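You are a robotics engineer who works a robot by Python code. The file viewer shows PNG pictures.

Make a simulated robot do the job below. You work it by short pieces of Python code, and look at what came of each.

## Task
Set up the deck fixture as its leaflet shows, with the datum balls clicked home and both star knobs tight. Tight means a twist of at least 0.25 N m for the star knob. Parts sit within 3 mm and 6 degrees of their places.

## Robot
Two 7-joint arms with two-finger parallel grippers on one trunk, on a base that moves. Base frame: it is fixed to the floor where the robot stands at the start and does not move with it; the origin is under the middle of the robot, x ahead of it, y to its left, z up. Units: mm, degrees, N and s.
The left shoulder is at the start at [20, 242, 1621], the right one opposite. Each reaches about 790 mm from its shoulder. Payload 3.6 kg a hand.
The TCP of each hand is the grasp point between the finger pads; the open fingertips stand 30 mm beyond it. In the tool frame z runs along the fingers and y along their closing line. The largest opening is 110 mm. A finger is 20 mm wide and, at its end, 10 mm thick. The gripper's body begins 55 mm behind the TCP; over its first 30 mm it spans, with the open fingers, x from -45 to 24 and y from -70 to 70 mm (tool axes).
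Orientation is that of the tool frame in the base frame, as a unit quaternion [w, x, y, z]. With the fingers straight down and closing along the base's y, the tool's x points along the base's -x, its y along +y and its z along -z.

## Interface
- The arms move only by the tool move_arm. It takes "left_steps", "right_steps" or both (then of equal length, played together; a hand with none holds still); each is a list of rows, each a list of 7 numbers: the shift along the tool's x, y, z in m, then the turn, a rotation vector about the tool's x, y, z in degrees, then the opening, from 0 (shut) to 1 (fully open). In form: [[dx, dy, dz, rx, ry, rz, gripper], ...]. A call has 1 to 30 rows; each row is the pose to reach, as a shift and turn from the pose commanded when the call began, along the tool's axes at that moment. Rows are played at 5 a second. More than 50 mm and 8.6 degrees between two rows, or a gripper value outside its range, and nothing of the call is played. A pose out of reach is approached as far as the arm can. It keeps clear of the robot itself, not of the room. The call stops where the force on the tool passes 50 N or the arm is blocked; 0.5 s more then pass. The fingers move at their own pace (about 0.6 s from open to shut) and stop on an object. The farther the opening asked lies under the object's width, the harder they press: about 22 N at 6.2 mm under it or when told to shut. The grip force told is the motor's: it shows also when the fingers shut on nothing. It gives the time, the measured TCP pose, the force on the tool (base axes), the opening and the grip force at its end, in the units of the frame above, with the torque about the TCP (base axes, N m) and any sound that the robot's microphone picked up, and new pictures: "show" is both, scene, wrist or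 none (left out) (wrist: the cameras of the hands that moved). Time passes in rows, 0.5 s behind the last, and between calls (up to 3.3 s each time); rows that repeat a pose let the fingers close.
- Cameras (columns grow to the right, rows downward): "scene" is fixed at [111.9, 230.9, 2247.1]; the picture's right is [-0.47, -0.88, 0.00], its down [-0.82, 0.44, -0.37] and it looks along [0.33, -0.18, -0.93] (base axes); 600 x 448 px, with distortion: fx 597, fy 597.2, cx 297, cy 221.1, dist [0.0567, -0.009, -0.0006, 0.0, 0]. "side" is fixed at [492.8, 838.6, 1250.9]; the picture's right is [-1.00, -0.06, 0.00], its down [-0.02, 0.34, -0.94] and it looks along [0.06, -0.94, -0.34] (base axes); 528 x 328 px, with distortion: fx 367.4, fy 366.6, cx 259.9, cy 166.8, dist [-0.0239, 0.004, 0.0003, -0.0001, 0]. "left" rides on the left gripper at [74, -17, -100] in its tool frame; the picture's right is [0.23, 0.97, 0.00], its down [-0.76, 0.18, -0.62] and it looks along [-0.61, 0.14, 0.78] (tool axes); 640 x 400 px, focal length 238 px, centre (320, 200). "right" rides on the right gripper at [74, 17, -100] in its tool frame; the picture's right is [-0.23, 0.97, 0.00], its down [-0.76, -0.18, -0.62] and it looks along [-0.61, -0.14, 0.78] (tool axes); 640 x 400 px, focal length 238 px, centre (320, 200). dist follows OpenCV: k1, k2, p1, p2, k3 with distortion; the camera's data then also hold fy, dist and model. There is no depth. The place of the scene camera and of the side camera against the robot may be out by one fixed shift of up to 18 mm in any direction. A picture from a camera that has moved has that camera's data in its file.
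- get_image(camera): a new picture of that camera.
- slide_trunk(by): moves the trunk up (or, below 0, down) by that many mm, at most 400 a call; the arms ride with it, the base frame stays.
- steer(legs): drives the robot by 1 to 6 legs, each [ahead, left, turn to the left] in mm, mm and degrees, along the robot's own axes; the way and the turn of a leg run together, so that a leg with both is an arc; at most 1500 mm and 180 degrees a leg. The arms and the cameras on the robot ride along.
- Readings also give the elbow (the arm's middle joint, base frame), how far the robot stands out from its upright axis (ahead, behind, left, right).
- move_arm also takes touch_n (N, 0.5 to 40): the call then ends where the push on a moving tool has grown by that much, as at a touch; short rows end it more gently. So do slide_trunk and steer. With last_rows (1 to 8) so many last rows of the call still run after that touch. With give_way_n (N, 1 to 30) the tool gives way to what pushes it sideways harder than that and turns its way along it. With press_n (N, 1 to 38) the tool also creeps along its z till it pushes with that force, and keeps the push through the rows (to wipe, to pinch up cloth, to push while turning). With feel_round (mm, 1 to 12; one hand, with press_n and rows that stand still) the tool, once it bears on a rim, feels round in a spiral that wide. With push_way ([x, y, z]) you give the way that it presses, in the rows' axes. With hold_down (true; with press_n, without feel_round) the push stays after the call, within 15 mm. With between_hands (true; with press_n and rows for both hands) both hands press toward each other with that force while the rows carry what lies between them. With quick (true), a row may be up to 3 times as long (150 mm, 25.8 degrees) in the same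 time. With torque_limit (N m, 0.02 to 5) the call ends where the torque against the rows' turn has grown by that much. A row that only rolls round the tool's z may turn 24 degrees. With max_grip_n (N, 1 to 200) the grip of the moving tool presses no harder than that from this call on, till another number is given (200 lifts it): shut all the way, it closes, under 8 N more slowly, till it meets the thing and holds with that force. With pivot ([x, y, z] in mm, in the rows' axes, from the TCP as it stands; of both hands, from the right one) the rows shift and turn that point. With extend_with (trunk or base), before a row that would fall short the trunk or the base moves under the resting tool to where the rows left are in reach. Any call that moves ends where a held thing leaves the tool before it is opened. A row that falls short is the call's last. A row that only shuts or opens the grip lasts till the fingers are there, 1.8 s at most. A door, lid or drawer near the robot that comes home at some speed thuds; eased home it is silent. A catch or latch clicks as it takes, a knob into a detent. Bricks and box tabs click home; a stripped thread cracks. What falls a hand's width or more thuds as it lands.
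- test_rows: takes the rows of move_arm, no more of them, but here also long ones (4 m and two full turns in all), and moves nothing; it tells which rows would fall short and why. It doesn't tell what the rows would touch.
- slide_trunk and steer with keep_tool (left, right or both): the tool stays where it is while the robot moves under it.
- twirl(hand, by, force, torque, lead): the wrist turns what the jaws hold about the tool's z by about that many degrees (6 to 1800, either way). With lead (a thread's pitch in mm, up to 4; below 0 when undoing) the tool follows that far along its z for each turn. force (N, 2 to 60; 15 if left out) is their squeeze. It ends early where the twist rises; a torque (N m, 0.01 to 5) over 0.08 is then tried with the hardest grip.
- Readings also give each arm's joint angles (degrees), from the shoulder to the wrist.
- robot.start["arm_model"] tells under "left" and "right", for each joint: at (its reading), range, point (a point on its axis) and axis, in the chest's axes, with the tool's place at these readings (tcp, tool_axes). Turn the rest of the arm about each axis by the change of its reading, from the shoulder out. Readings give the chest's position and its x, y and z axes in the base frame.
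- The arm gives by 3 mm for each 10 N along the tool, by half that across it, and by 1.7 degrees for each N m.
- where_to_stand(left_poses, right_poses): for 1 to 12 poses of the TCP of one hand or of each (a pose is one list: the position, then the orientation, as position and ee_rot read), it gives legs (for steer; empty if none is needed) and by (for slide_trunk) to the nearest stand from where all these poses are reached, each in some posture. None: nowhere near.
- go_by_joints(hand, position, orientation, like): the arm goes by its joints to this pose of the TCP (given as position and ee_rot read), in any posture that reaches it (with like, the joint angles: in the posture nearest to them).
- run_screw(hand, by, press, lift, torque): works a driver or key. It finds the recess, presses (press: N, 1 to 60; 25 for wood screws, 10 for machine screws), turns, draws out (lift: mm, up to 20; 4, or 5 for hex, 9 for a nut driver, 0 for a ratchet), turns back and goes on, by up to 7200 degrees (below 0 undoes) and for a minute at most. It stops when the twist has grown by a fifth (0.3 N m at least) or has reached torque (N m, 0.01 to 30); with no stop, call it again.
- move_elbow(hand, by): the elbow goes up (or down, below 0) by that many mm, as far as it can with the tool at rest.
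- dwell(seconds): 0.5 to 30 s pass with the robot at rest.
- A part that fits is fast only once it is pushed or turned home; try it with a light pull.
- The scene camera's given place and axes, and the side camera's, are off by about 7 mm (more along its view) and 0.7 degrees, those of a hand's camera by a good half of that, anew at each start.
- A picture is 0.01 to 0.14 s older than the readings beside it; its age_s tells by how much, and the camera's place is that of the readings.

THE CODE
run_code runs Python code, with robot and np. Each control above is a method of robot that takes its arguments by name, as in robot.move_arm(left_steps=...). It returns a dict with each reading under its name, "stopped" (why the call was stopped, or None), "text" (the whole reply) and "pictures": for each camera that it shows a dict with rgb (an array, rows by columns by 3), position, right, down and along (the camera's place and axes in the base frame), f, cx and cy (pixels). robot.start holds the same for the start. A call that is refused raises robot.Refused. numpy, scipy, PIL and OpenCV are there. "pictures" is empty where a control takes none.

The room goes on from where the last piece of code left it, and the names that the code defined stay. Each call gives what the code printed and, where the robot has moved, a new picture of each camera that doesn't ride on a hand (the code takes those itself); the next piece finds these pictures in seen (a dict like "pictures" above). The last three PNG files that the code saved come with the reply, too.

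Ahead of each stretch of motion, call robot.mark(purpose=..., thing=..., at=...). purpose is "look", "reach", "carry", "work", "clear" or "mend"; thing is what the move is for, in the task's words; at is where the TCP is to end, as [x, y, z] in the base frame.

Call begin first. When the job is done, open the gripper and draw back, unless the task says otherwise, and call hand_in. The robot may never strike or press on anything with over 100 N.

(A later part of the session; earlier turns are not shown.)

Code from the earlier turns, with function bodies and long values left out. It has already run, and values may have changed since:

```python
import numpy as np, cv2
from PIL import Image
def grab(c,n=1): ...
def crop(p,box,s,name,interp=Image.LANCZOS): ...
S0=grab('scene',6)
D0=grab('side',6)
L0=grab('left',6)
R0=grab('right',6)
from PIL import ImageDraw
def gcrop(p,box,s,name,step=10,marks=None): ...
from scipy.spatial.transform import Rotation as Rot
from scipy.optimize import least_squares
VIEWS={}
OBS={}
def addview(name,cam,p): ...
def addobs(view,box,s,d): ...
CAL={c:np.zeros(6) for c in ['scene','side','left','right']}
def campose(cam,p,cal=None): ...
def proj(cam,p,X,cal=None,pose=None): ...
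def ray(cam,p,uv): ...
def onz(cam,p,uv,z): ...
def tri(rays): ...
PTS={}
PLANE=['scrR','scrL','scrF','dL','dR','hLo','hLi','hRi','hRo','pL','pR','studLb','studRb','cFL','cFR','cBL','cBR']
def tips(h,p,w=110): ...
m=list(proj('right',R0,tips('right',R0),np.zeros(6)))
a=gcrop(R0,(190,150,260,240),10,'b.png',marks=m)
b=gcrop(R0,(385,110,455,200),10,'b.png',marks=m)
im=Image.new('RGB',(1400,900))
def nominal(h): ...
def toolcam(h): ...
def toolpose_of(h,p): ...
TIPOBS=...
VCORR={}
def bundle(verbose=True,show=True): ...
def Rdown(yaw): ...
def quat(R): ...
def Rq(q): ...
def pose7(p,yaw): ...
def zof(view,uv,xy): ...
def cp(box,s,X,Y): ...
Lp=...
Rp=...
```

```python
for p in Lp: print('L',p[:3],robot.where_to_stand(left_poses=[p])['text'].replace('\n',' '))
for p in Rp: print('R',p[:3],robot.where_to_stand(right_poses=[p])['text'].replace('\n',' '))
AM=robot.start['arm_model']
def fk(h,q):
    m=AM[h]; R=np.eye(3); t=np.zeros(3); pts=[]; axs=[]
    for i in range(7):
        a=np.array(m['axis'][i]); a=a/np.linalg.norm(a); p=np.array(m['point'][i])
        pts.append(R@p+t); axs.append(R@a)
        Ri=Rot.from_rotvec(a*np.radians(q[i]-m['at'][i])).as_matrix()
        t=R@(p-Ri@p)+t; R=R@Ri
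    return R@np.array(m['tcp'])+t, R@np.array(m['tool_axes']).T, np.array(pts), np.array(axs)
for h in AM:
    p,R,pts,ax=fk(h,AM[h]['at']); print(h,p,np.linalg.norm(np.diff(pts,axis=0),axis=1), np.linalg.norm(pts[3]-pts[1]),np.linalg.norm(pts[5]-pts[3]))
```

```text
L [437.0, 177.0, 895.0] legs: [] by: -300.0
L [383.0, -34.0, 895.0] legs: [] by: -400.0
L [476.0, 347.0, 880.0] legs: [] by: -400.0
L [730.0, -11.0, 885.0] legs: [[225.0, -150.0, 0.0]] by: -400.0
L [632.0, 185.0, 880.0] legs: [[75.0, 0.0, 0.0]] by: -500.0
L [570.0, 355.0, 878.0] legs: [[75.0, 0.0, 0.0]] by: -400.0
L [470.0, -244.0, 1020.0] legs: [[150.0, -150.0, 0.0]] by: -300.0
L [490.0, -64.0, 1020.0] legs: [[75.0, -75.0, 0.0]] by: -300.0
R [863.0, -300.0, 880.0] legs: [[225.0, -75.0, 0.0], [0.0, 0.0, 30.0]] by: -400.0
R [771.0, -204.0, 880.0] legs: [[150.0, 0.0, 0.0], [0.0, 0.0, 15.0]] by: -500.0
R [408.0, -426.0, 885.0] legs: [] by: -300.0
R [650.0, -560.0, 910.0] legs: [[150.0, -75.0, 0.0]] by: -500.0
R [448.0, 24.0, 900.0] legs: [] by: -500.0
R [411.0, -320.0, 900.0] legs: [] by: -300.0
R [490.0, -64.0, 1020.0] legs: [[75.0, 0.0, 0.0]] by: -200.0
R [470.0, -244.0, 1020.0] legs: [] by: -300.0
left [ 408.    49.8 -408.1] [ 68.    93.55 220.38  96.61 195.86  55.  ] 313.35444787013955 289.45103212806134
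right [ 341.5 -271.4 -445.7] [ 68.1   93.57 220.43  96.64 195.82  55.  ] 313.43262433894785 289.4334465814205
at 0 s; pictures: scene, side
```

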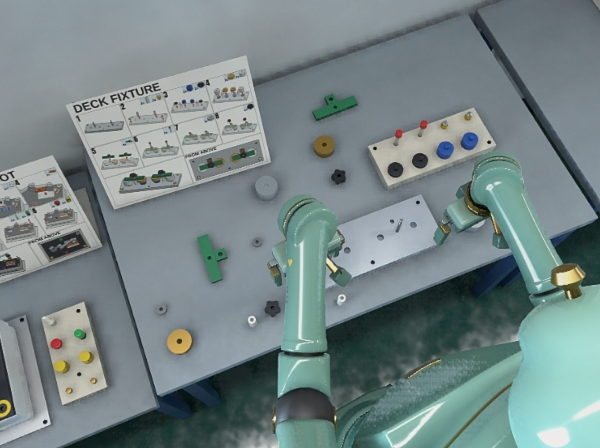

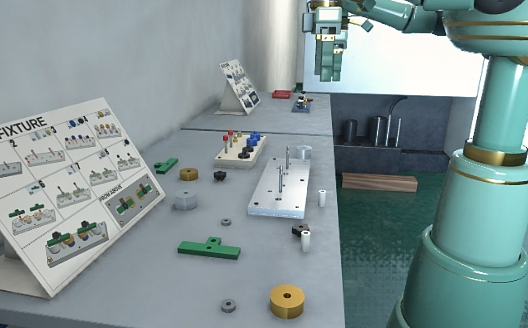

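```python
gcrop(D0,(290,0,528,328),4,'a.png',step=20)
for uv in [(421,235),(400,322),(440,200),(452,160),(477,140),(484,90),(450,50),(441,20)]:
    C,d=ray('side',D0,uv); t=-(C[:2]@d[:2])/(d[:2]@d[:2]); X=C+t*d; print(uv,X,np.linalg.norm(X[:2]))
for uv in [(157,395),(597,218),(466,15),(260,87)]: print('table',onz('scene',S0,uv,847))
for uv in [(170,418),(190,415),(478,295),(505,285)]: print('leg at floor',onz('scene',S0,uv,0))
gcrop(S0,(140,200,600,448),3.5,'b.png',step=20)
```

```text
(421, 235) [109.06 -47.54 758.59] 118.96869353582211
(400, 322) [122.15 -51.22 458.32] 132.45825773699315
(440, 200) [ 81.22 -38.38 867.36] 89.83364274528435
(452, 160) [ 72.32 -35.05 976.95] 80.36647945537408
(477, 140) [  32.27  -17.48 1033.66] 36.69955729738839
(484, 90) [  38.42  -20.46 1149.3 ] 43.533174865291606
(450, 50) [ 115.86  -49.5  1232.99] 125.98942714823667
(441, 20) [ 143.34  -56.34 1296.07] 154.01769910966004
table [391.86 441.66 847.  ]
table [ 266.16 -711.87  847.  ]
table [ 956.34 -783.87  847.  ]
table [1023.19 -140.33  847.  ]
leg at floor [462.95 560.81   0.  ]
leg at floor [438.1  493.84   0.  ]
leg at floor [ 315.47 -670.89    0.  ]
leg at floor [ 299.73 -785.45    0.  ]
at 0 s; pictures: a.png, b.png
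```

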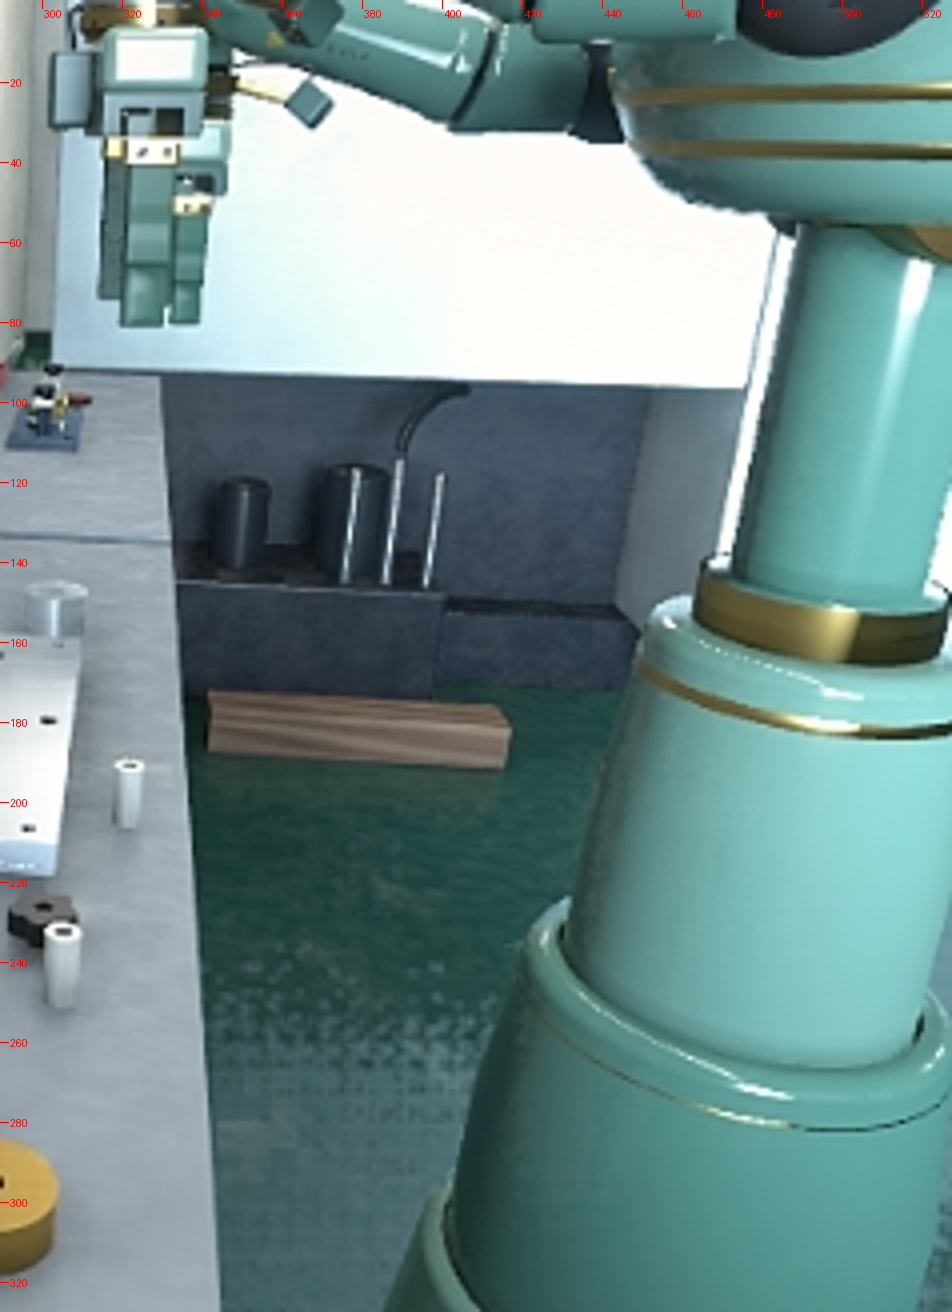

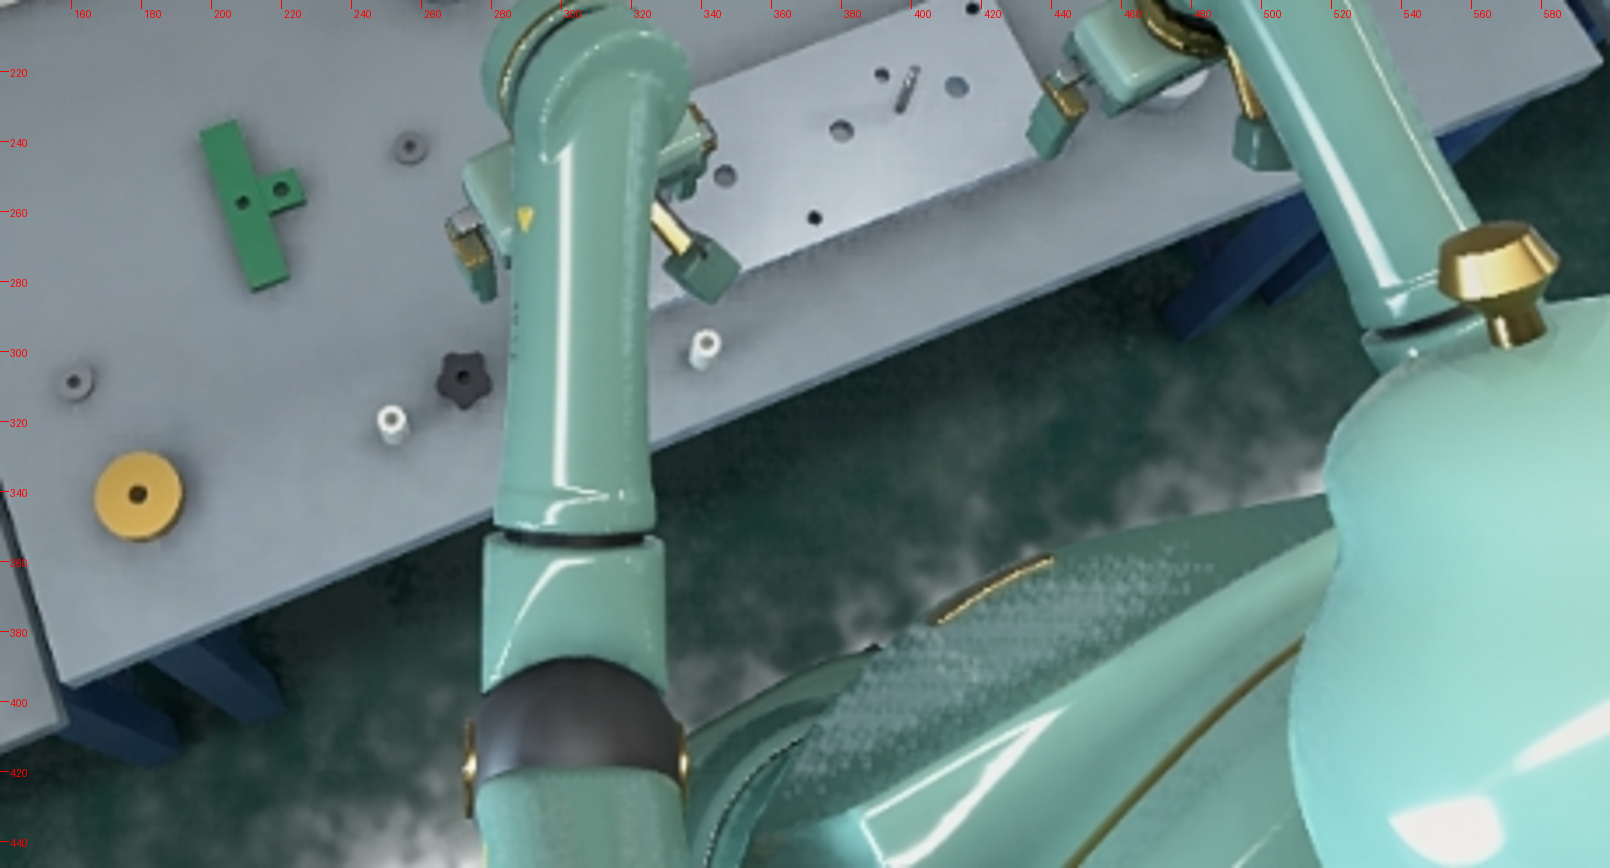

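```python
from scipy import ndimage as ndi
def circ(c,r,n=48,a0=0,a1=360):
    a=np.radians(np.linspace(a0,a1,n,endpoint=(a1-a0<360))); return np.stack([c[0]+r*np.cos(a),c[1]+r*np.sin(a),np.full(n,float(c[2]))],1)
def cylcurves(c,r,z0,z1,C):
    # visible top rim, sides and front half of the bottom rim
    az=np.degrees(np.arctan2(C[1]-c[1],C[0]-c[0])); D=np.hypot(C[1]-c[1],C[0]-c[0]); out=[circ([c[0],c[1],z1],r,49,0,359.9)]
    if D>r:
        b=np.degrees(np.arccos(r/D)); bot=circ([c[0],c[1],z0],r,25,az-b,az+b); out.append(bot)
        for e in(bot[0],bot[-1]): out.append(np.array([e,[e[0],e[1],z1]]))
    return out
def overlay(cam,p,curves,box,s,name=None,step=10,pose=None):
    im=gcrop(p,box,s,'/tmp/x.bmp',step); d=ImageDraw.Draw(im)
    for cv in curves:
        uv=proj(cam,p,cv,pose=pose); xy=[((u-box[0]+.5)*s,(v-box[1]+.5)*s) for u,v in uv]
        if len(xy)==1: X,Y=xy[0]; d.line([(X-4,Y),(X+4,Y)],fill=(255,0,255)); d.line([(X,Y-4),(X,Y+4)],fill=(255,0,255))
        else: d.line(xy,fill=(255,0,255))
    if name: im.save(name)
    return im
ZT=847.0; ZP=868.1; ZR=875.6
U=PTS['hLo']-PTS['hRo']; U[2]=0; U/=np.linalg.norm(U); V=np.array([U[1],-U[0],0]); print('U',U,np.degrees(np.arctan2(-U[0],U[1])))
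O=(PTS['hLo']+PTS['hRo']+PTS['hLi']+PTS['hRi'])/4
for n in PLANE+['studLt','studRt']: print(n,np.array([(PTS[n]-O)@U,(PTS[n]-O)@V,(PTS[n]-O)[2]]))
for n,XY in dict(pin1=(574,385),pin2=(719,332)).items(): print(n,onz('scene',S0,cp((300,80),6,*XY),ZR))
for n,XY in dict(pin1=(473,801),pin2=(275,748)).items(): print(n,onz('left',L0,cp((0,0),5,*XY),ZR))
print('pin1 top',tri([ray('scene',S0,cp((300,80),6,596,317)),ray('side',D0,cp((200,120),10,254,157))]))
print('pin2 top',tri([ray('scene',S0,cp((300,80),6,746,262)),ray('side',D0,cp((200,120),10,305,107))]))
print('ball1 ctr',tri([ray('scene',S0,cp((300,80),6,870,260)),ray('side',D0,cp((200,120),10,352,173))]))
print('ball2 ctr',tri([ray('scene',S0,cp((300,80),6,1015,207)),ray('side',D0,cp((200,120),10,395,121))]))
print('blk1 top',tri([ray('scene',S0,cp((300,80),6,576,526)),ray('side',D0,cp((200,120),10,440,312)),ray('right',R0,cp((210,40),5,565,866))]))
print('blue2 top',tri([ray('scene',S0,cp((300,80),6,1027,345)),ray('side',D0,cp((200,120),10,551,115))]))
```

```text
U [0.11 0.99 0.  ] -6.249151439061725
scrR [-173.17   51.      0.12]
scrL [172.87  50.83   0.1 ]
scrF [ -0.38 -51.64   0.11]
dL [172.68 -50.05  -0.03]
dR [-172.87  -49.82   -0.02]
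hLo [135.63  -0.02  -0.04]
hLi [45.04  0.12  0.03]
hRi [-45.09  -0.07  -0.  ]
hRo [-135.57   -0.02    0.01]
pL [90.78 28.55  0.01]
pR [-90.25  28.35   0.04]
studLb [89.83  0.65  0.08]
studRb [-90.98   0.27   0.1 ]
cFL [191.04 -67.92  -0.01]
Traceback (most recent call last):
  File "code12", line 23, in <module>
    for n in PLANE+['studLt','studRt']: print(n,np.array([(PTS[n]-O)@U,(PTS[n]-O)@V,(PTS[n]-O)[2]]))
                                                           ~~~^^^
KeyError: 'cFR'
at 0 s; pictures: none, as the robot has not moved
```

```python
for n in ['cBL','cBR','studLt','studRt']: print(n,np.array([(PTS[n]-O)@U,(PTS[n]-O)@V,(PTS[n]-O)[2]]))
for n,XY in dict(pin1=(574,385),pin2=(719,332)).items(): print(n,onz('scene',S0,cp((300,80),6,*XY),ZR))
for n,XY in dict(pin1=(473,801),pin2=(275,748)).items(): print(n,onz('left',L0,cp((0,0),5,*XY),ZR))
print('pin1 top',tri([ray('scene',S0,cp((300,80),6,596,317)),ray('side',D0,cp((200,120),10,254,157))]))
print('pin2 top',tri([ray('scene',S0,cp((300,80),6,746,262)),ray('side',D0,cp((200,120),10,305,107))]))
print('ball1 ctr',tri([ray('scene',S0,cp((300,80),6,870,260)),ray('side',D0,cp((200,120),10,352,173))]))
print('ball2 ctr',tri([ray('scene',S0,cp((300,80),6,1015,207)),ray('side',D0,cp((200,120),10,395,121))]))
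print('blk1 top',tri([ray('scene',S0,cp((300,80),6,576,526)),ray('side',D0,cp((200,120),10,440,312)),ray('right',R0,cp((210,40),5,565,866))]))
print('blue2 top',tri([ray('scene',S0,cp((300,80),6,1027,345)),ray('side',D0,cp((200,120),10,551,115))]))
```

```text
cBL [191.48  67.97   0.06]
cBR [-190.     68.39    0.  ]
studLt [90.56 -0.09 72.87]
studRt [-91.11   0.59  73.28]
pin1 [ 678.46 -366.96  875.6 ]
pin2 [ 670.75 -436.92  875.6 ]
pin1 [ 677.73 -367.68  875.6 ]
pin2 [ 668.99 -436.41  875.6 ]
pin1 top [ 678.62 -366.57  936.08]
pin2 top [ 670.93 -436.63  935.78]
ball1 ctr [ 663.75 -506.35  892.27]
ball2 ctr [ 655.03 -575.42  894.69]
blk1 top [ 610.93 -324.9   893.23]
blue2 top [ 589.84 -532.82  909.44]
at 0 s; pictures: none, as the robot has not moved
```

```python
RP=dict(blk1=np.array([611,-325.]),pin1=np.array([678.4,-367.]))
for i,n in enumerate(['blk2','blue1','blue2']): RP[n]=RP['blk1']-U[:2]*70*(i+1)
for i,n in enumerate(['pin2','ball1','ball2']): RP[n]=RP['pin1']-U[:2]*70*(i+1)
print(RP)
def rackmodel(C):
    cv=[]
    for n in('blk1','blk2'): cv+=cylcurves(RP[n],18,ZR,ZR+7,C)+cylcurves(RP[n],5,ZR+7,ZR+18,C)
    for n in('blue1','blue2'): cv+=cylcurves(RP[n],18,ZR,ZR+22,C)+cylcurves(RP[n],5,ZR+22,ZR+33,C)
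    for n in('pin1','pin2'): cv+=cylcurves(RP[n],8,ZR+45,ZR+61,C)+cylcurves(RP[n],4,ZR,ZR+45,C)[1:]
    for n in('ball1','ball2'): cv+=cylcurves(RP[n],8,ZR,ZR+10,C)+[circ([*RP[n],ZR+18],5)]
    return cv
overlay('side',D0,rackmodel(campose('side',D0)[0]),(210,122,270,170),22,'a.png',5)
overlay('left',L0,rackmodel(campose('left',L0)[0]),(0,90,135,190),11,'b.png')
overlay('scene',S0,rackmodel(campose('scene',S0)[0]),(380,105,490,185),13,'c.png');
```

```text
{'blk1': array([ 611., -325.]), 'pin1': array([ 678.4, -367. ]), 'blk2': array([ 603.38, -394.58]), 'blue1': array([ 595.76, -464.17]), 'blue2': array([ 588.14, -533.75]), 'pin2': array([ 670.78, -436.58]), 'ball1': array([ 663.16, -506.17]), 'ball2': array([ 655.54, -575.75])}
at 0 s; pictures: a.png, b.png, c.png
```

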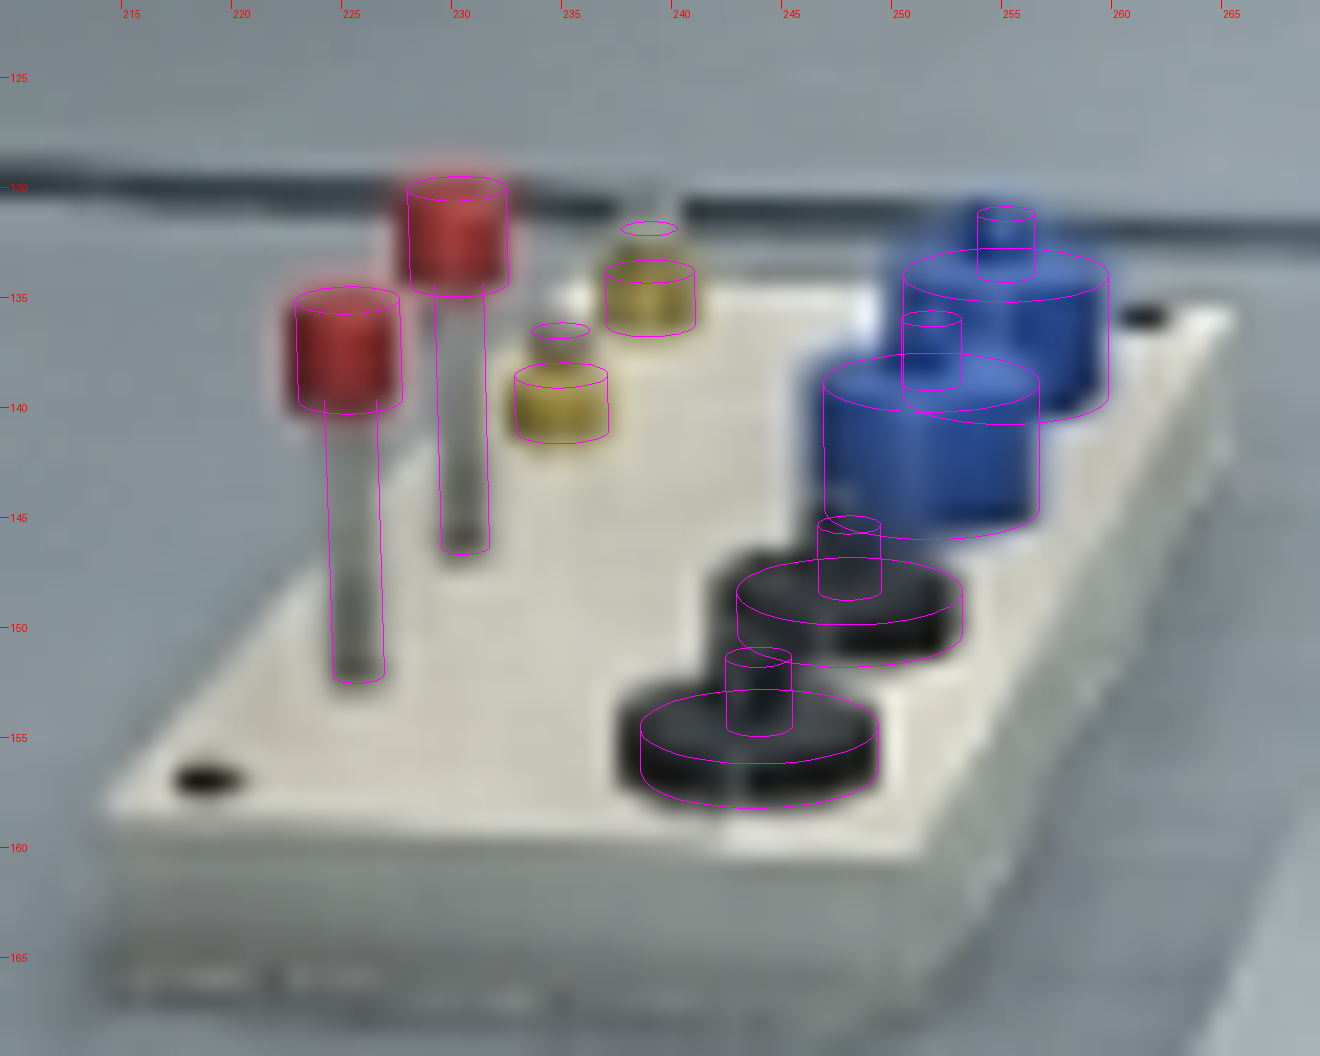

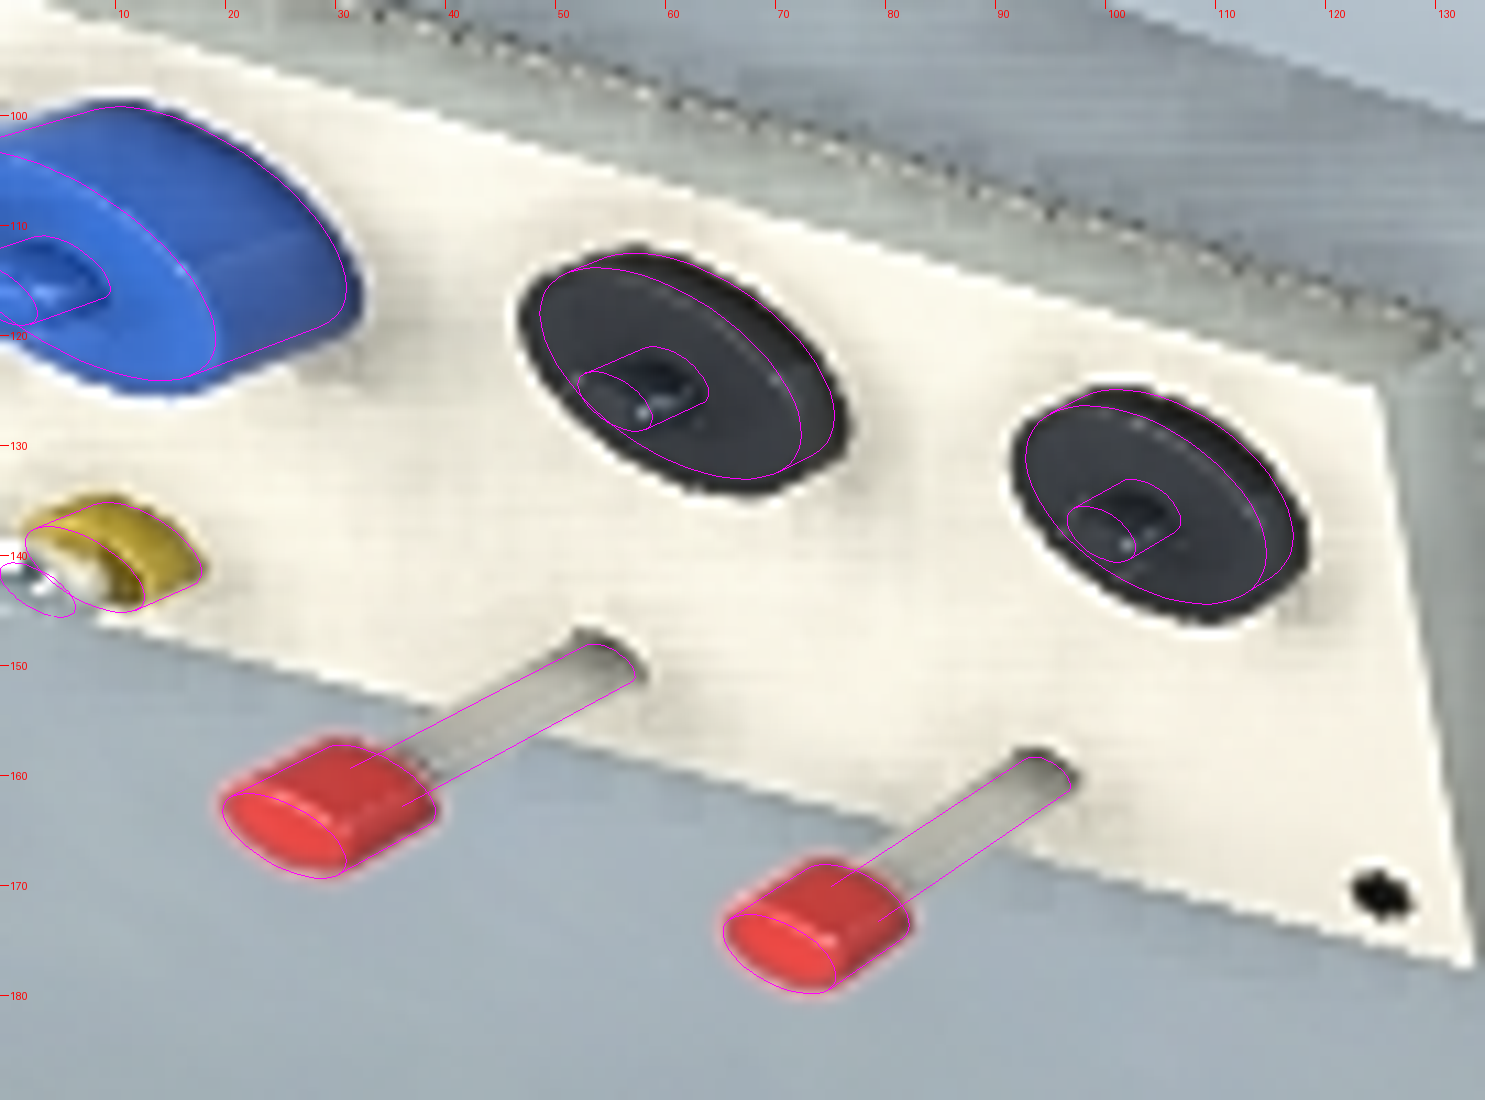

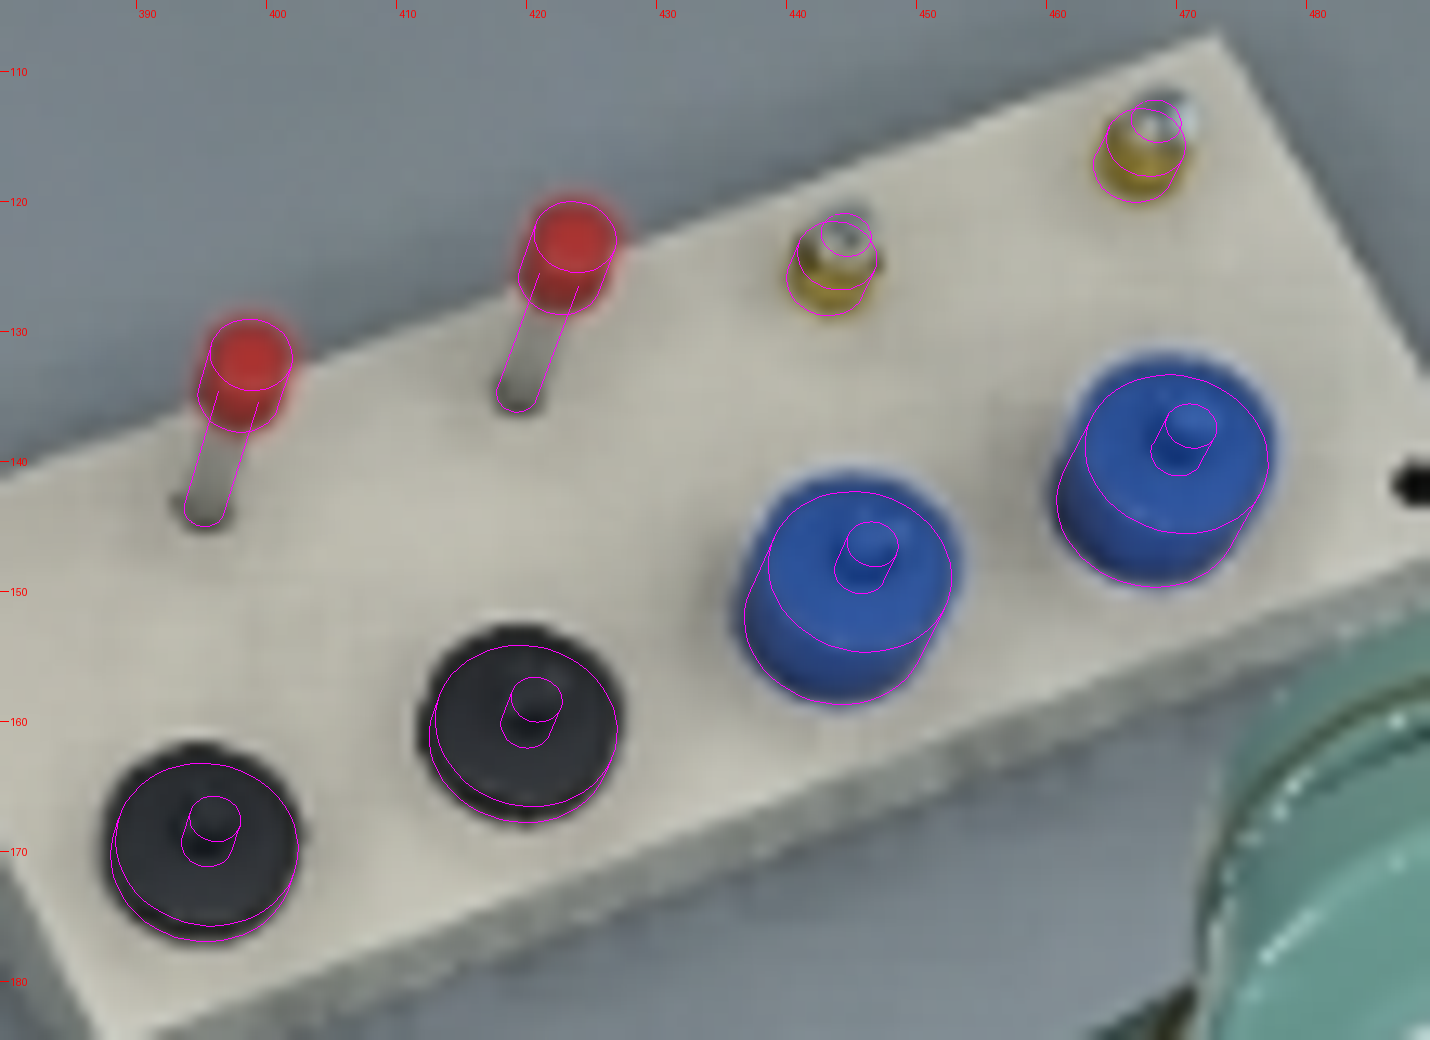

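```python
def resample(cv,n):
    if len(cv)==2: return np.linspace(cv[0],cv[1],n+2)[1:-1]
    return cv
def edgefit(views,model,x0,iters=(3,2,1.5,1.2),prior=None,mask=None,thr=4.,ret=False):
    # views: list of (cam,p,pose or None); model(x,C)->curves
    x=np.array(x0,float); x00=x.copy()
    G=[]
    for cam,p,pose in views:
        im=p['rgb'].astype(float); G.append([ndi.gaussian_filter(im[...,k],0.6) for k in range(3)])
    def samples(x,cam,p,pose):
        ps=campose(cam,p) if pose is None else pose
        P_=[];N_=[]
        for cv in model(x,ps[0]):
            cv=resample(cv,8); uv=proj(cam,p,cv,pose=ps); t=np.gradient(uv,axis=0); t/=np.linalg.norm(t,axis=1)[:,None]+1e-9
            P_.append(uv);N_.append(np.stack([-t[:,1],t[:,0]],1))
        return np.concatenate(P_),np.concatenate(N_)
    for w in iters:
        T=[]
        for (cam,p,pose),g in zip(views,G):
            uv,n=samples(x,cam,p,pose); s=np.arange(-w-.25,w+.26,.25)
            pts=uv[:,None,:]+n[:,None,:]*s[None,:,None]
            prof=np.stack([ndi.map_coordinates(gk,[pts[...,1],pts[...,0]],order=3,mode='nearest',prefilter=True) for gk in g],-1)
            gr=np.linalg.norm(np.gradient(prof,.25,axis=1),axis=-1)/1.73
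            k=np.argmax((gr*np.exp(-0.5*(s/(1.5*w))**2))[:,1:-1],1)+1; i=np.arange(len(k))
            a,b,c=gr[i,k-1],gr[i,k],gr[i,k+1]; ok=(b>=a)&(b>=c)&(b>thr)
            off=s[k]+.25*np.clip(0.5*(a-c)/(a-2*b+c-1e-9),-1,1)
            H,W=g[0].shape; ok&=(uv[:,0]>1)&(uv[:,0]<W-2)&(uv[:,1]>1)&(uv[:,1]<H-2)
            if mask is not None:
                m=mask(cam,p); ok&=~m[np.clip(uv[:,1].round().astype(int),0,H-1),np.clip(uv[:,0].round().astype(int),0,W-1)]
            T.append((uv+n*off[:,None],n,ok,np.sqrt(np.clip(b/15,0,1))))
        def f(x):
            res=[]
            for (cam,p,pose),(q,n,ok,wt) in zip(views,T):
                uv,_=samples(x,cam,p,pose); res.append((((uv-q)*n).sum(1)*wt)[ok])
            if prior is not None: res.append(0.3*(x-x00)/np.array(prior))
            return np.concatenate(res)
        s_=least_squares(f,x,loss='cauchy',f_scale=0.4); x=s_.x
    r=f(x)
    if ret: return x,np.median(abs(r)),len(r)
    return x
V0=[('scene',S0,None),('side',D0,None),('left',L0,None),('right',R0,None)]
def fingermask(cam,p,grow=2):
    if cam not in('left','right'): return np.zeros(p['rgb'].shape[:2],bool)
    im=ndi.gaussian_filter(p['rgb'].astype(float),(0.7,0.7,0)); R_,G_,B_=im[...,0],im[...,1],im[...,2]
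    m=(G_>R_*1.25+2)&(G_>B_-2)
    return ndi.binary_dilation(ndi.binary_opening(m,iterations=1),iterations=grow)
SZ={}
for n,r,h,rh,vs in [('sleeveL',9,39,4.3,[0,1,2,3]),('sleeveR',9,39,4.3,[0,1,2,3]),('goldL',27,20,5.5,[0,1,2]),('goldR',27,20,5.5,[0,1]),('silverL',27,35,5.5,[0,1,2]),('silverR',27,35,5.5,[1,3]),('washerA',12,7,4,[0,1,2,3]),('washerB',12,7,4,[0,1])]:
    m=lambda x,C: cylcurves(x[:2],x[2],x[3],x[4],C)+[circ([x[0],x[1],x[4]],x[5],24)]
    x,e,k=edgefit([V0[i] for i in vs],m,[*PTS[n][:2],r,ZT,PTS[n][2],rh],prior=[2,2,5,3,3,3],mask=fingermask,ret=True,iters=(2,1.5,1.2,1))
    print(n,x,'h',(x[4]-x[3]).round(1),e.round(2),k); SZ[n]=x
for n,r in [('hLo',8),('hLi',8),('hRi',8),('hRo',8),('pL',5),('pR',5),('dL',4),('dR',4)]:
    x,e,k=edgefit([V0[2],V0[3]] if n in('hLo','hRi','hRo','dL','dR') else [V0[2]],lambda x,C:[circ([x[0],x[1],ZP],x[2],32)],[*PTS[n][:2],r],ret=True,iters=(1.5,1.2,1)); print(n,x,e.round(2),k)
for n in('blk1','blk2','blue1'):
    x,e,k=edgefit(V0,lambda x,C:cylcurves(x[:2],x[2],ZR,x[3],C),[*RP[n],20,ZR+(8 if 'k' in n else 23)],ret=True,iters=(1.5,1.2,1),mask=fingermask); print(n,x,x[3]-ZR,e.round(2),k)
for n in('pin1','pin2'):
    x,e,k=edgefit(V0[:3],lambda x,C:cylcurves(x[:2],x[2],x[3],x[4],C),[*RP[n],8,ZR+45,ZR+61],ret=True,iters=(1.5,1.2,1)); print(n,x,x[3:]-ZR,e.round(2),k)
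```

```text
sleeveL [436.83 177.     9.23 846.61 885.63   3.99] h 39.0 0.15 344
sleeveR [382.58 -34.11   9.09 846.09 885.4    4.22] h 39.3 0.15 317
goldL [475.76 347.43  27.95 845.9  868.27   6.03] h 22.4 0.14 271
goldR [ 770.34 -203.77   28.07  845.03  866.83    5.95] h 21.8 0.08 203
silverL [730.2  -10.72  28.12 844.57 881.4    5.95] h 36.8 0.1 255
silverR [ 408.81 -426.52   27.99  845.68  882.32    5.95] h 36.6 0.1 181
washerA [615.3   75.93  11.97 845.01 853.05   3.88] h 8.0 0.11 339
washerB [570.41 355.43  12.01 845.33 853.49   4.05] h 8.2 0.08 175
hLo [494.12 -18.63   8.26] 0.19 44
hLi [ 484.   -108.27    8.22] 0.06 30
hRi [ 474.15 -198.33    8.22] 0.15 45
hRo [ 464.11 -287.92    8.2 ] 0.13 46
pL [517.22 -66.32   5.38] 0.04 29
pR [ 497.15 -246.05    5.38] 0.05 29
dL [448.67  23.03   3.66] 0.09 47
dR [ 411.84 -320.36    3.38] 0.13 40
blk1 [ 612.4  -324.8    19.85  884.11] 8.507969516938374 0.1 250
blk2 [ 604.8  -395.09   19.87  883.83] 8.229994081113091 0.19 245
blue1 [ 596.92 -464.21   19.7   899.  ] 23.404489815302668 0.16 250
pin1 [ 679.06 -367.88    8.58  919.7   934.2 ] [44.1 58.6] 0.08 208
pin2 [ 670.68 -436.98    8.6   920.66  935.27] [45.06 59.67] 0.17 193
at 0 s; pictures: none, as the robot has not moved
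```

```python
ZT=846.0
ST={}; CMD={}; LOG=[]
def upd(r,quiet=False):
    ST.update({k:v for k,v in r.items() if k not in('pictures','text')}); LOG.append({k:v for k,v in r.items() if k!='pictures'}); return r
def meas(h): return np.array(ST[h+'_position'],float),Rq(ST[h+'_ee_rot'])
def yawof(R): return float(np.degrees(np.arctan2(-R[0,1],R[1,1])))
def sync(h): CMD[h]=meas(h)
upd(robot.start); sync('left'); sync('right')
GR={'left':110.,'right':110.}
robot.mark(purpose='reach',thing='the two sleeves',at=[437,177,898])
r=upd(robot.slide_trunk(by=-190)); print(r['text'])
r=upd(robot.slide_trunk(by=-150,keep_tool='both')); print(r['text'])
L1=grab('left',2); R1=grab('right',2)
for h,p in(('left',L1),('right',R1)):
    a,b=toolpose_of(h,p); print(h,a,np.degrees(Rot.from_matrix(b@Rdown(0).T).as_rotvec()),meas(h)[0],np.degrees(Rot.from_matrix(meas(h)[1]@Rdown(0).T).as_rotvec()))
crop(L1,(0,0,640,300),2.5,'a.png');crop(R1,(0,0,640,300),2.5,'b.png');
```

```text
time: 2.9
left_position: [408.9, 49.7, 1022.9]
left_ee_rot: [0.0, 0.0, 1.0, 0.0]
left_wrist_force: [-0.3, -0.1, 0.1]
left_wrist_torque: [0.03, -0.02, 0.03]
left_width: 109.8
left_gripper_force: 0.0
left_joint angles: [22.1, -7.4, -27.8, 85.6, 56.0, -137.7, 81.9]
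left_elbow: [161.4, 187.1, 1153.0]
right_position: [341.9, -272.2, 983.6]
right_ee_rot: [0.0, 0.001, 1.0, 0.0]
right_wrist_force: [-0.2, -0.7, 0.1]
right_wrist_torque: [-0.01, 0.0, -0.03]
right_width: 110.0
right_gripper_force: 0.0
right_joint angles: [1.5, 2.8, 3.1, 106.2, 54.2, -136.2, 48.9]
right_elbow: [56.8, -259.6, 1117.9]
trunk travel left (down, up): [-544.0, 219.0]
robot x, y, heading: [1.2, 0.7, 0.2]
stands out: [458.0, 270.0, 301.0, 342.0]
chest position: [6.2, -0.4, 1430.9]
chest axes: [[0.9999, 0.0, -0.0163], [0.0, 1.0, 0.0001], [0.0163, -0.0001, 0.9999]]
time: 3.8
left_position: [408.9, 49.7, 1022.6]
left_ee_rot: [0.0, 0.0, 1.0, 0.0]
left_wrist_force: [0.3, -0.3, -0.3]
left_wrist_torque: [0.0, 0.01, -0.01]
left_width: 109.8
left_gripper_force: 0.0
left_joint angles: [22.0, -8.5, -26.5, 87.0, 56.9, -141.0, 83.1]
left_elbow: [160.0, 183.4, 1144.0]
left hand out of reach, approached as far as the arm can: row 1
right_position: [342.2, -272.2, 983.5]
right_ee_rot: [0.0, 0.0, 1.0, 0.0]
right_wrist_force: [0.3, 0.5, -0.3]
right_wrist_torque: [0.01, -0.02, 0.0]
right_width: 110.0
right_gripper_force: 0.0
right_joint angles: [1.9, 1.7, 4.1, 107.8, 55.5, -139.7, 50.1]
right_elbow: [59.0, -253.6, 1109.7]
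trunk travel left (down, up): [-535.0, 228.0]
robot x, y, heading: [1.2, 0.7, 0.2]
stands out: [458.0, 270.0, 302.0, 342.0]
chest position: [7.7, -0.3, 1421.9]
chest axes: [[0.9998, 0.0, -0.0184], [0.0, 1.0, 0.0001], [0.0184, -0.0001, 0.9998]]
left [ 410.     50.63 1022.6 ] [-0.04 -0.01  0.08] [ 408.9   49.7 1022.6] [0. 0. 0.]
right [ 343.36 -272.76  985.05] [ 0.12  0.01 -0.05] [ 342.2 -272.2  983.5] [0. 0. 0.]
at 4 s; pictures: scene, side, a.png, b.png
```

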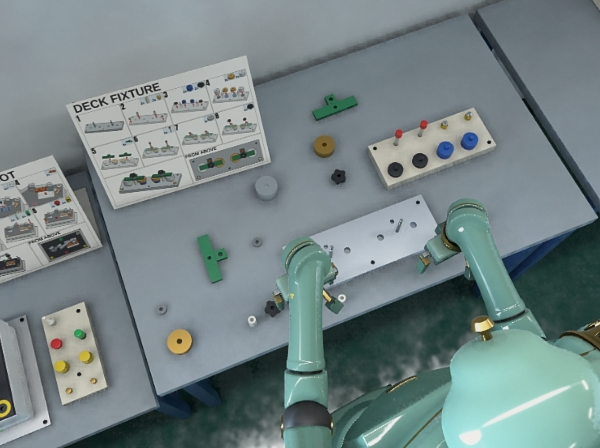

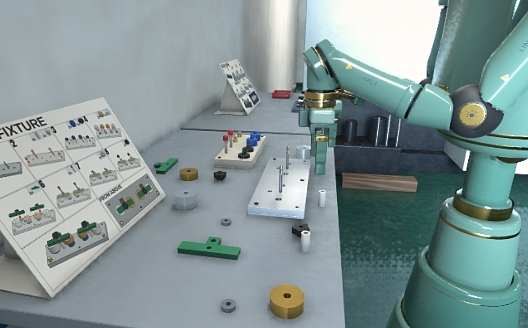

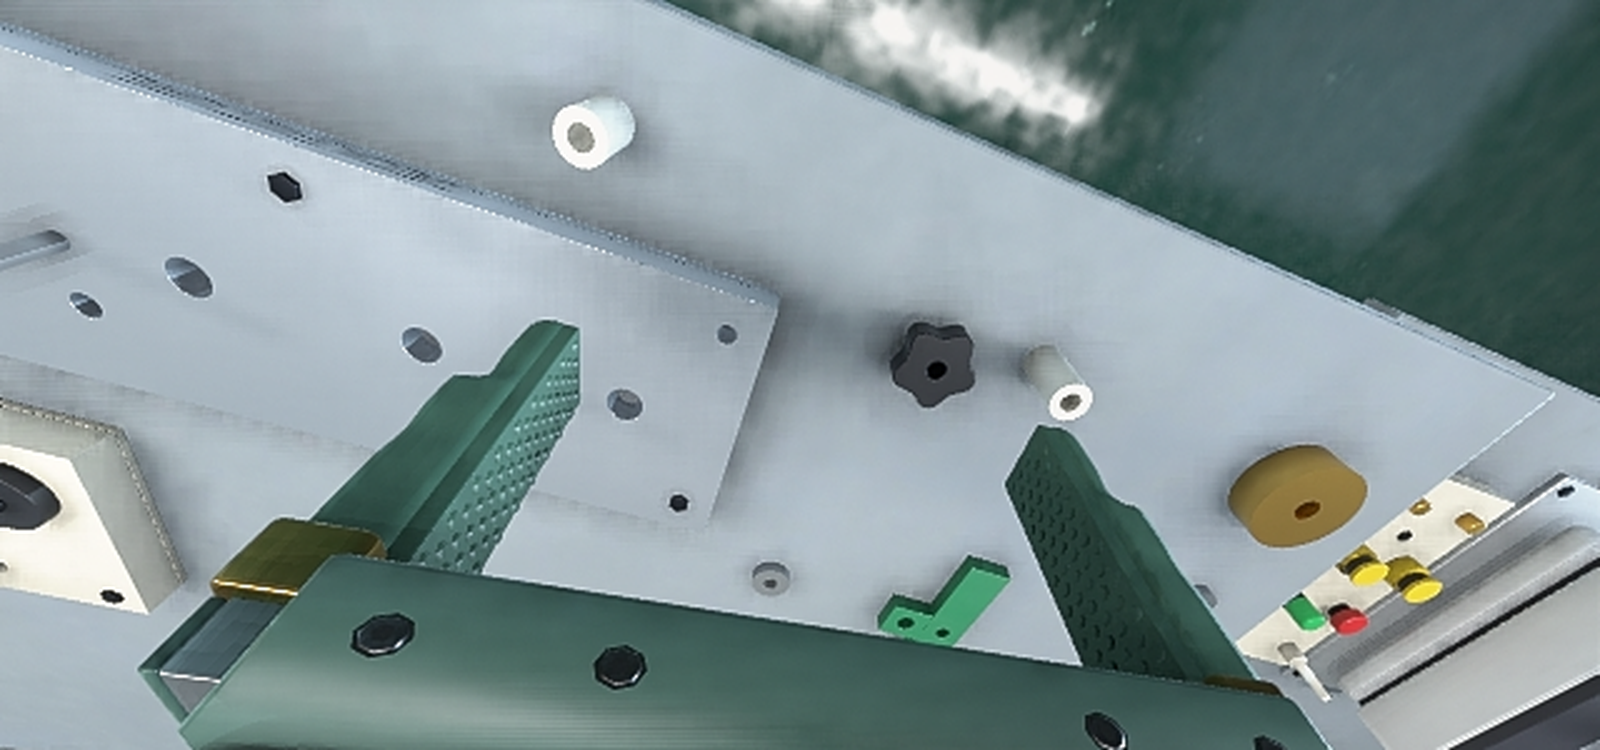

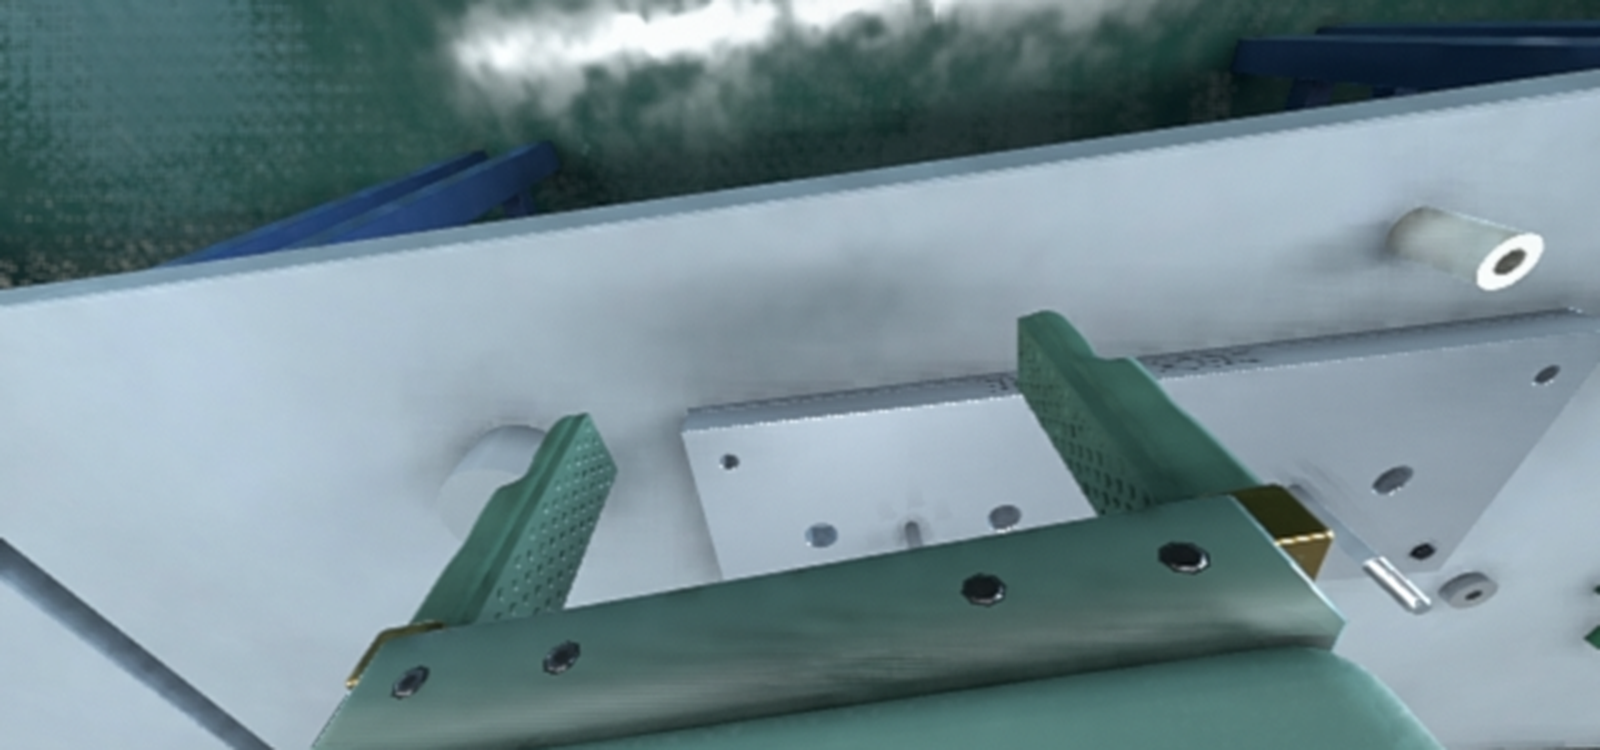

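```python
sync('left'); sync('right')
def rows_for(h,poses):
    p0,R0_=CMD[h]; out=[]
    for p,R,g in poses:
        out.append([*(R0_.T@(np.array(p)-p0)/1000).tolist(),*np.degrees(Rot.from_matrix(R0_.T@R).as_rotvec()).tolist(),float(np.clip(g/110,0,1))])
    return out
def test(h,pts):
    r=robot.test_rows(**{h+'_steps':rows_for(h,[(p,Rdown(y),GR[h]) for p,y in pts])}); print(h,r['text']); return r
test('left',[([409,50,1023+d],0) for d in(30,60,100,150,200)])
test('right',[([342,-272,983+d],0) for d in(30,60,100,150,200)])
test('left',[([437,177,960],0),([437,177,898],0),([437,177,1000],0)])
test('right',[([383,-34,960],0),([383,-34,898],0),([383,-34,1000],0)])
```

```text
left every row is in reach
right every row is in reach
left every row is in reach
right right hand would fall short: row 1, 2, 3 (row 1: the arm would meet the robot's body; short by 11.0 mm and 0.0 degrees; another posture of the arm reaches the last pose; with extend_with the robot looks for a place from which the rows are in reach)
at 4 s; pictures: scene, side
```

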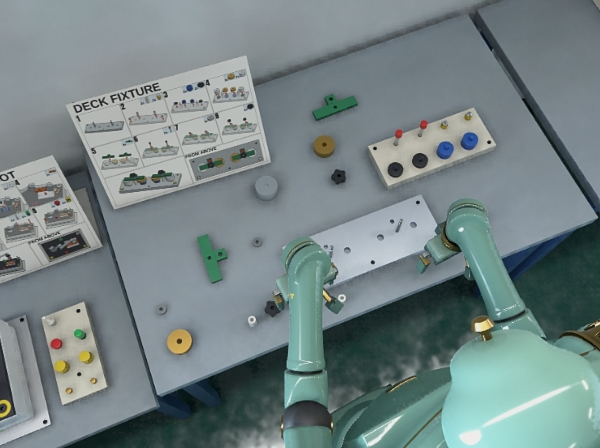

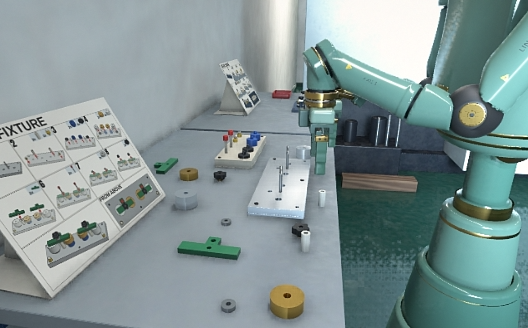

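```python
def test2(lp,rp):
    r=robot.test_rows(left_steps=rows_for('left',[(p,Rdown(y),GR['left']) for p,y in lp]),right_steps=rows_for('right',[(p,Rdown(y),GR['right']) for p,y in rp])); print(r['text']); return r
test2([([437,177,990],0),([437,177,950],0),([437,177,898],0),([437,177,1020],0)],[([360,-150,980],0),([383,-34,950],0),([383,-34,898],0),([383,-34,1020],0)])
def viewfrom(h,p):
    # camera data from the TCP reading and the nominal mount
    T,Rt=meas(h); pos,Rm=nominal(h); R=Rt@Rm; q=dict(p); q['cam_position']=p['position']; q['cam_axes']=np.array([p['right'],p['down'],p['along']]).T
    q.update(position=T+Rt@pos,right=R[:,0],down=R[:,1],along=R[:,2],tcp=T,Rt=Rt); return q
RAD=dict(hLo=8.25,hLi=8.25,hRi=8.25,hRo=8.25,pL=5.4,pR=5.4,dL=3.6,dR=3.6,scrF=5,scrL=5,scrR=5,rsL=5,rsR=5,sleeveL=4.1,sleeveR=4.1,goldL=6,goldR=6,silverL=6,silverR=6,washerA=4,washerB=4,strapL=4,strapR=4,tabL=5.4,tabR=5.4,knobL=4,knobR=4)
def findcircles(cam,p,names,w=(4,3,2,1.5,1.2),show=None):
    out={}; ims=[]
    for n in names:
        c=PTS[n]
        x,e,k=edgefit([(cam,p,None)],lambda x,C:[circ([x[0],x[1],c[2]],x[2],32)],[c[0],c[1],RAD[n]],prior=[5,5,.15],iters=w,ret=True)
        uv=proj(cam,p,[x[0],x[1],c[2]])[0]; out[n]=uv
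        print(n,'d',x[:2]-c[:2],'r',x[2].round(2),'e',e.round(2),k)
        b=(int(uv[0])-16,int(uv[1])-16,int(uv[0])+16,int(uv[1])+16)
        im=overlay(cam,p,[circ([x[0],x[1],c[2]],x[2],33,0,359.9)],b,7); ImageDraw.Draw(im).text((5,210),n,fill=(0,0,255)); ims.append(im)
    if show: tile(ims,show)
    return out
def tile(ims,name,cols=6):
    w=max(i.width for i in ims);h=max(i.height for i in ims);cols=min(cols,len(ims)); rows=-(-len(ims)//cols)
    T=Image.new('RGB',(w*cols,h*rows))
    for i,im in enumerate(ims): T.paste(im,((i%cols)*w,(i//cols)*h))
    T.save(name)
L1v=viewfrom('left',L1); R1v=viewfrom('right',R1)
oL=findcircles('left',L1v,['scrF','hRi','pR','hLi','hLo','dL','scrL','rsL','sleeveR','sleeveL','goldL','washerA','strapL','tabL'],show='a.png')
oR=findcircles('right',R1v,['dR','hRo','hRi','hLo','dL','scrL','sleeveR','washerA'],show='b.png')
```

```text
every row is in reach
scrF d [ 0.78 -1.  ] r 5.57 e 0.12 27
hRi d [ 0.48 -0.11] r 8.24 e 0.1 33
pR d [-0.05  0.39] r 5.43 e 0.1 34
hLi d [ 0.39 -0.28] r 8.21 e 0.07 34
hLo d [ 0.82 -0.81] r 8.26 e 0.1 32
dL d [ 0.77 -0.67] r 4.27 e 0.09 27
scrL d [ 0.94 -0.95] r 5.09 e 0.22 26
rsL d [-1.07  0.74] r 5.35 e 0.18 29
sleeveR d [ 0.89 -0.69] r 4.39 e 0.09 33
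sleeveL d [ 1.49 -0.66] r 4.24 e 0.09 32
goldL d [2.03 0.24] r 6.08 e 0.1 35
washerA d [ 1.12 -0.9 ] r 3.93 e 0.06 35
strapL d [ 1.96 -0.56] r 4.08 e 0.06 33
tabL d [ 1.22 -0.84] r 5.36 e 0.07 33
dR d [-0.37  0.06] r 3.71 e 0.05 28
hRo d [-0.42 -0.46] r 7.89 e 0.05 28
hRi d [-1.12 -0.93] r 7.65 e 0.11 30
hLo d [-1.54 -2.35] r 7.72 e 0.12 32
dL d [-1.29 -2.48] r 3.9 e 0.07 35
scrL d [-0.82 -0.94] r 6.25 e 0.06 20
sleeveR d [-0.28 -1.87] r 4.14 e 0.06 34
washerA d [-1.82 -1.91] r 3.92 e 0.07 34
at 4 s; pictures: scene, side, a.png, b.png
```

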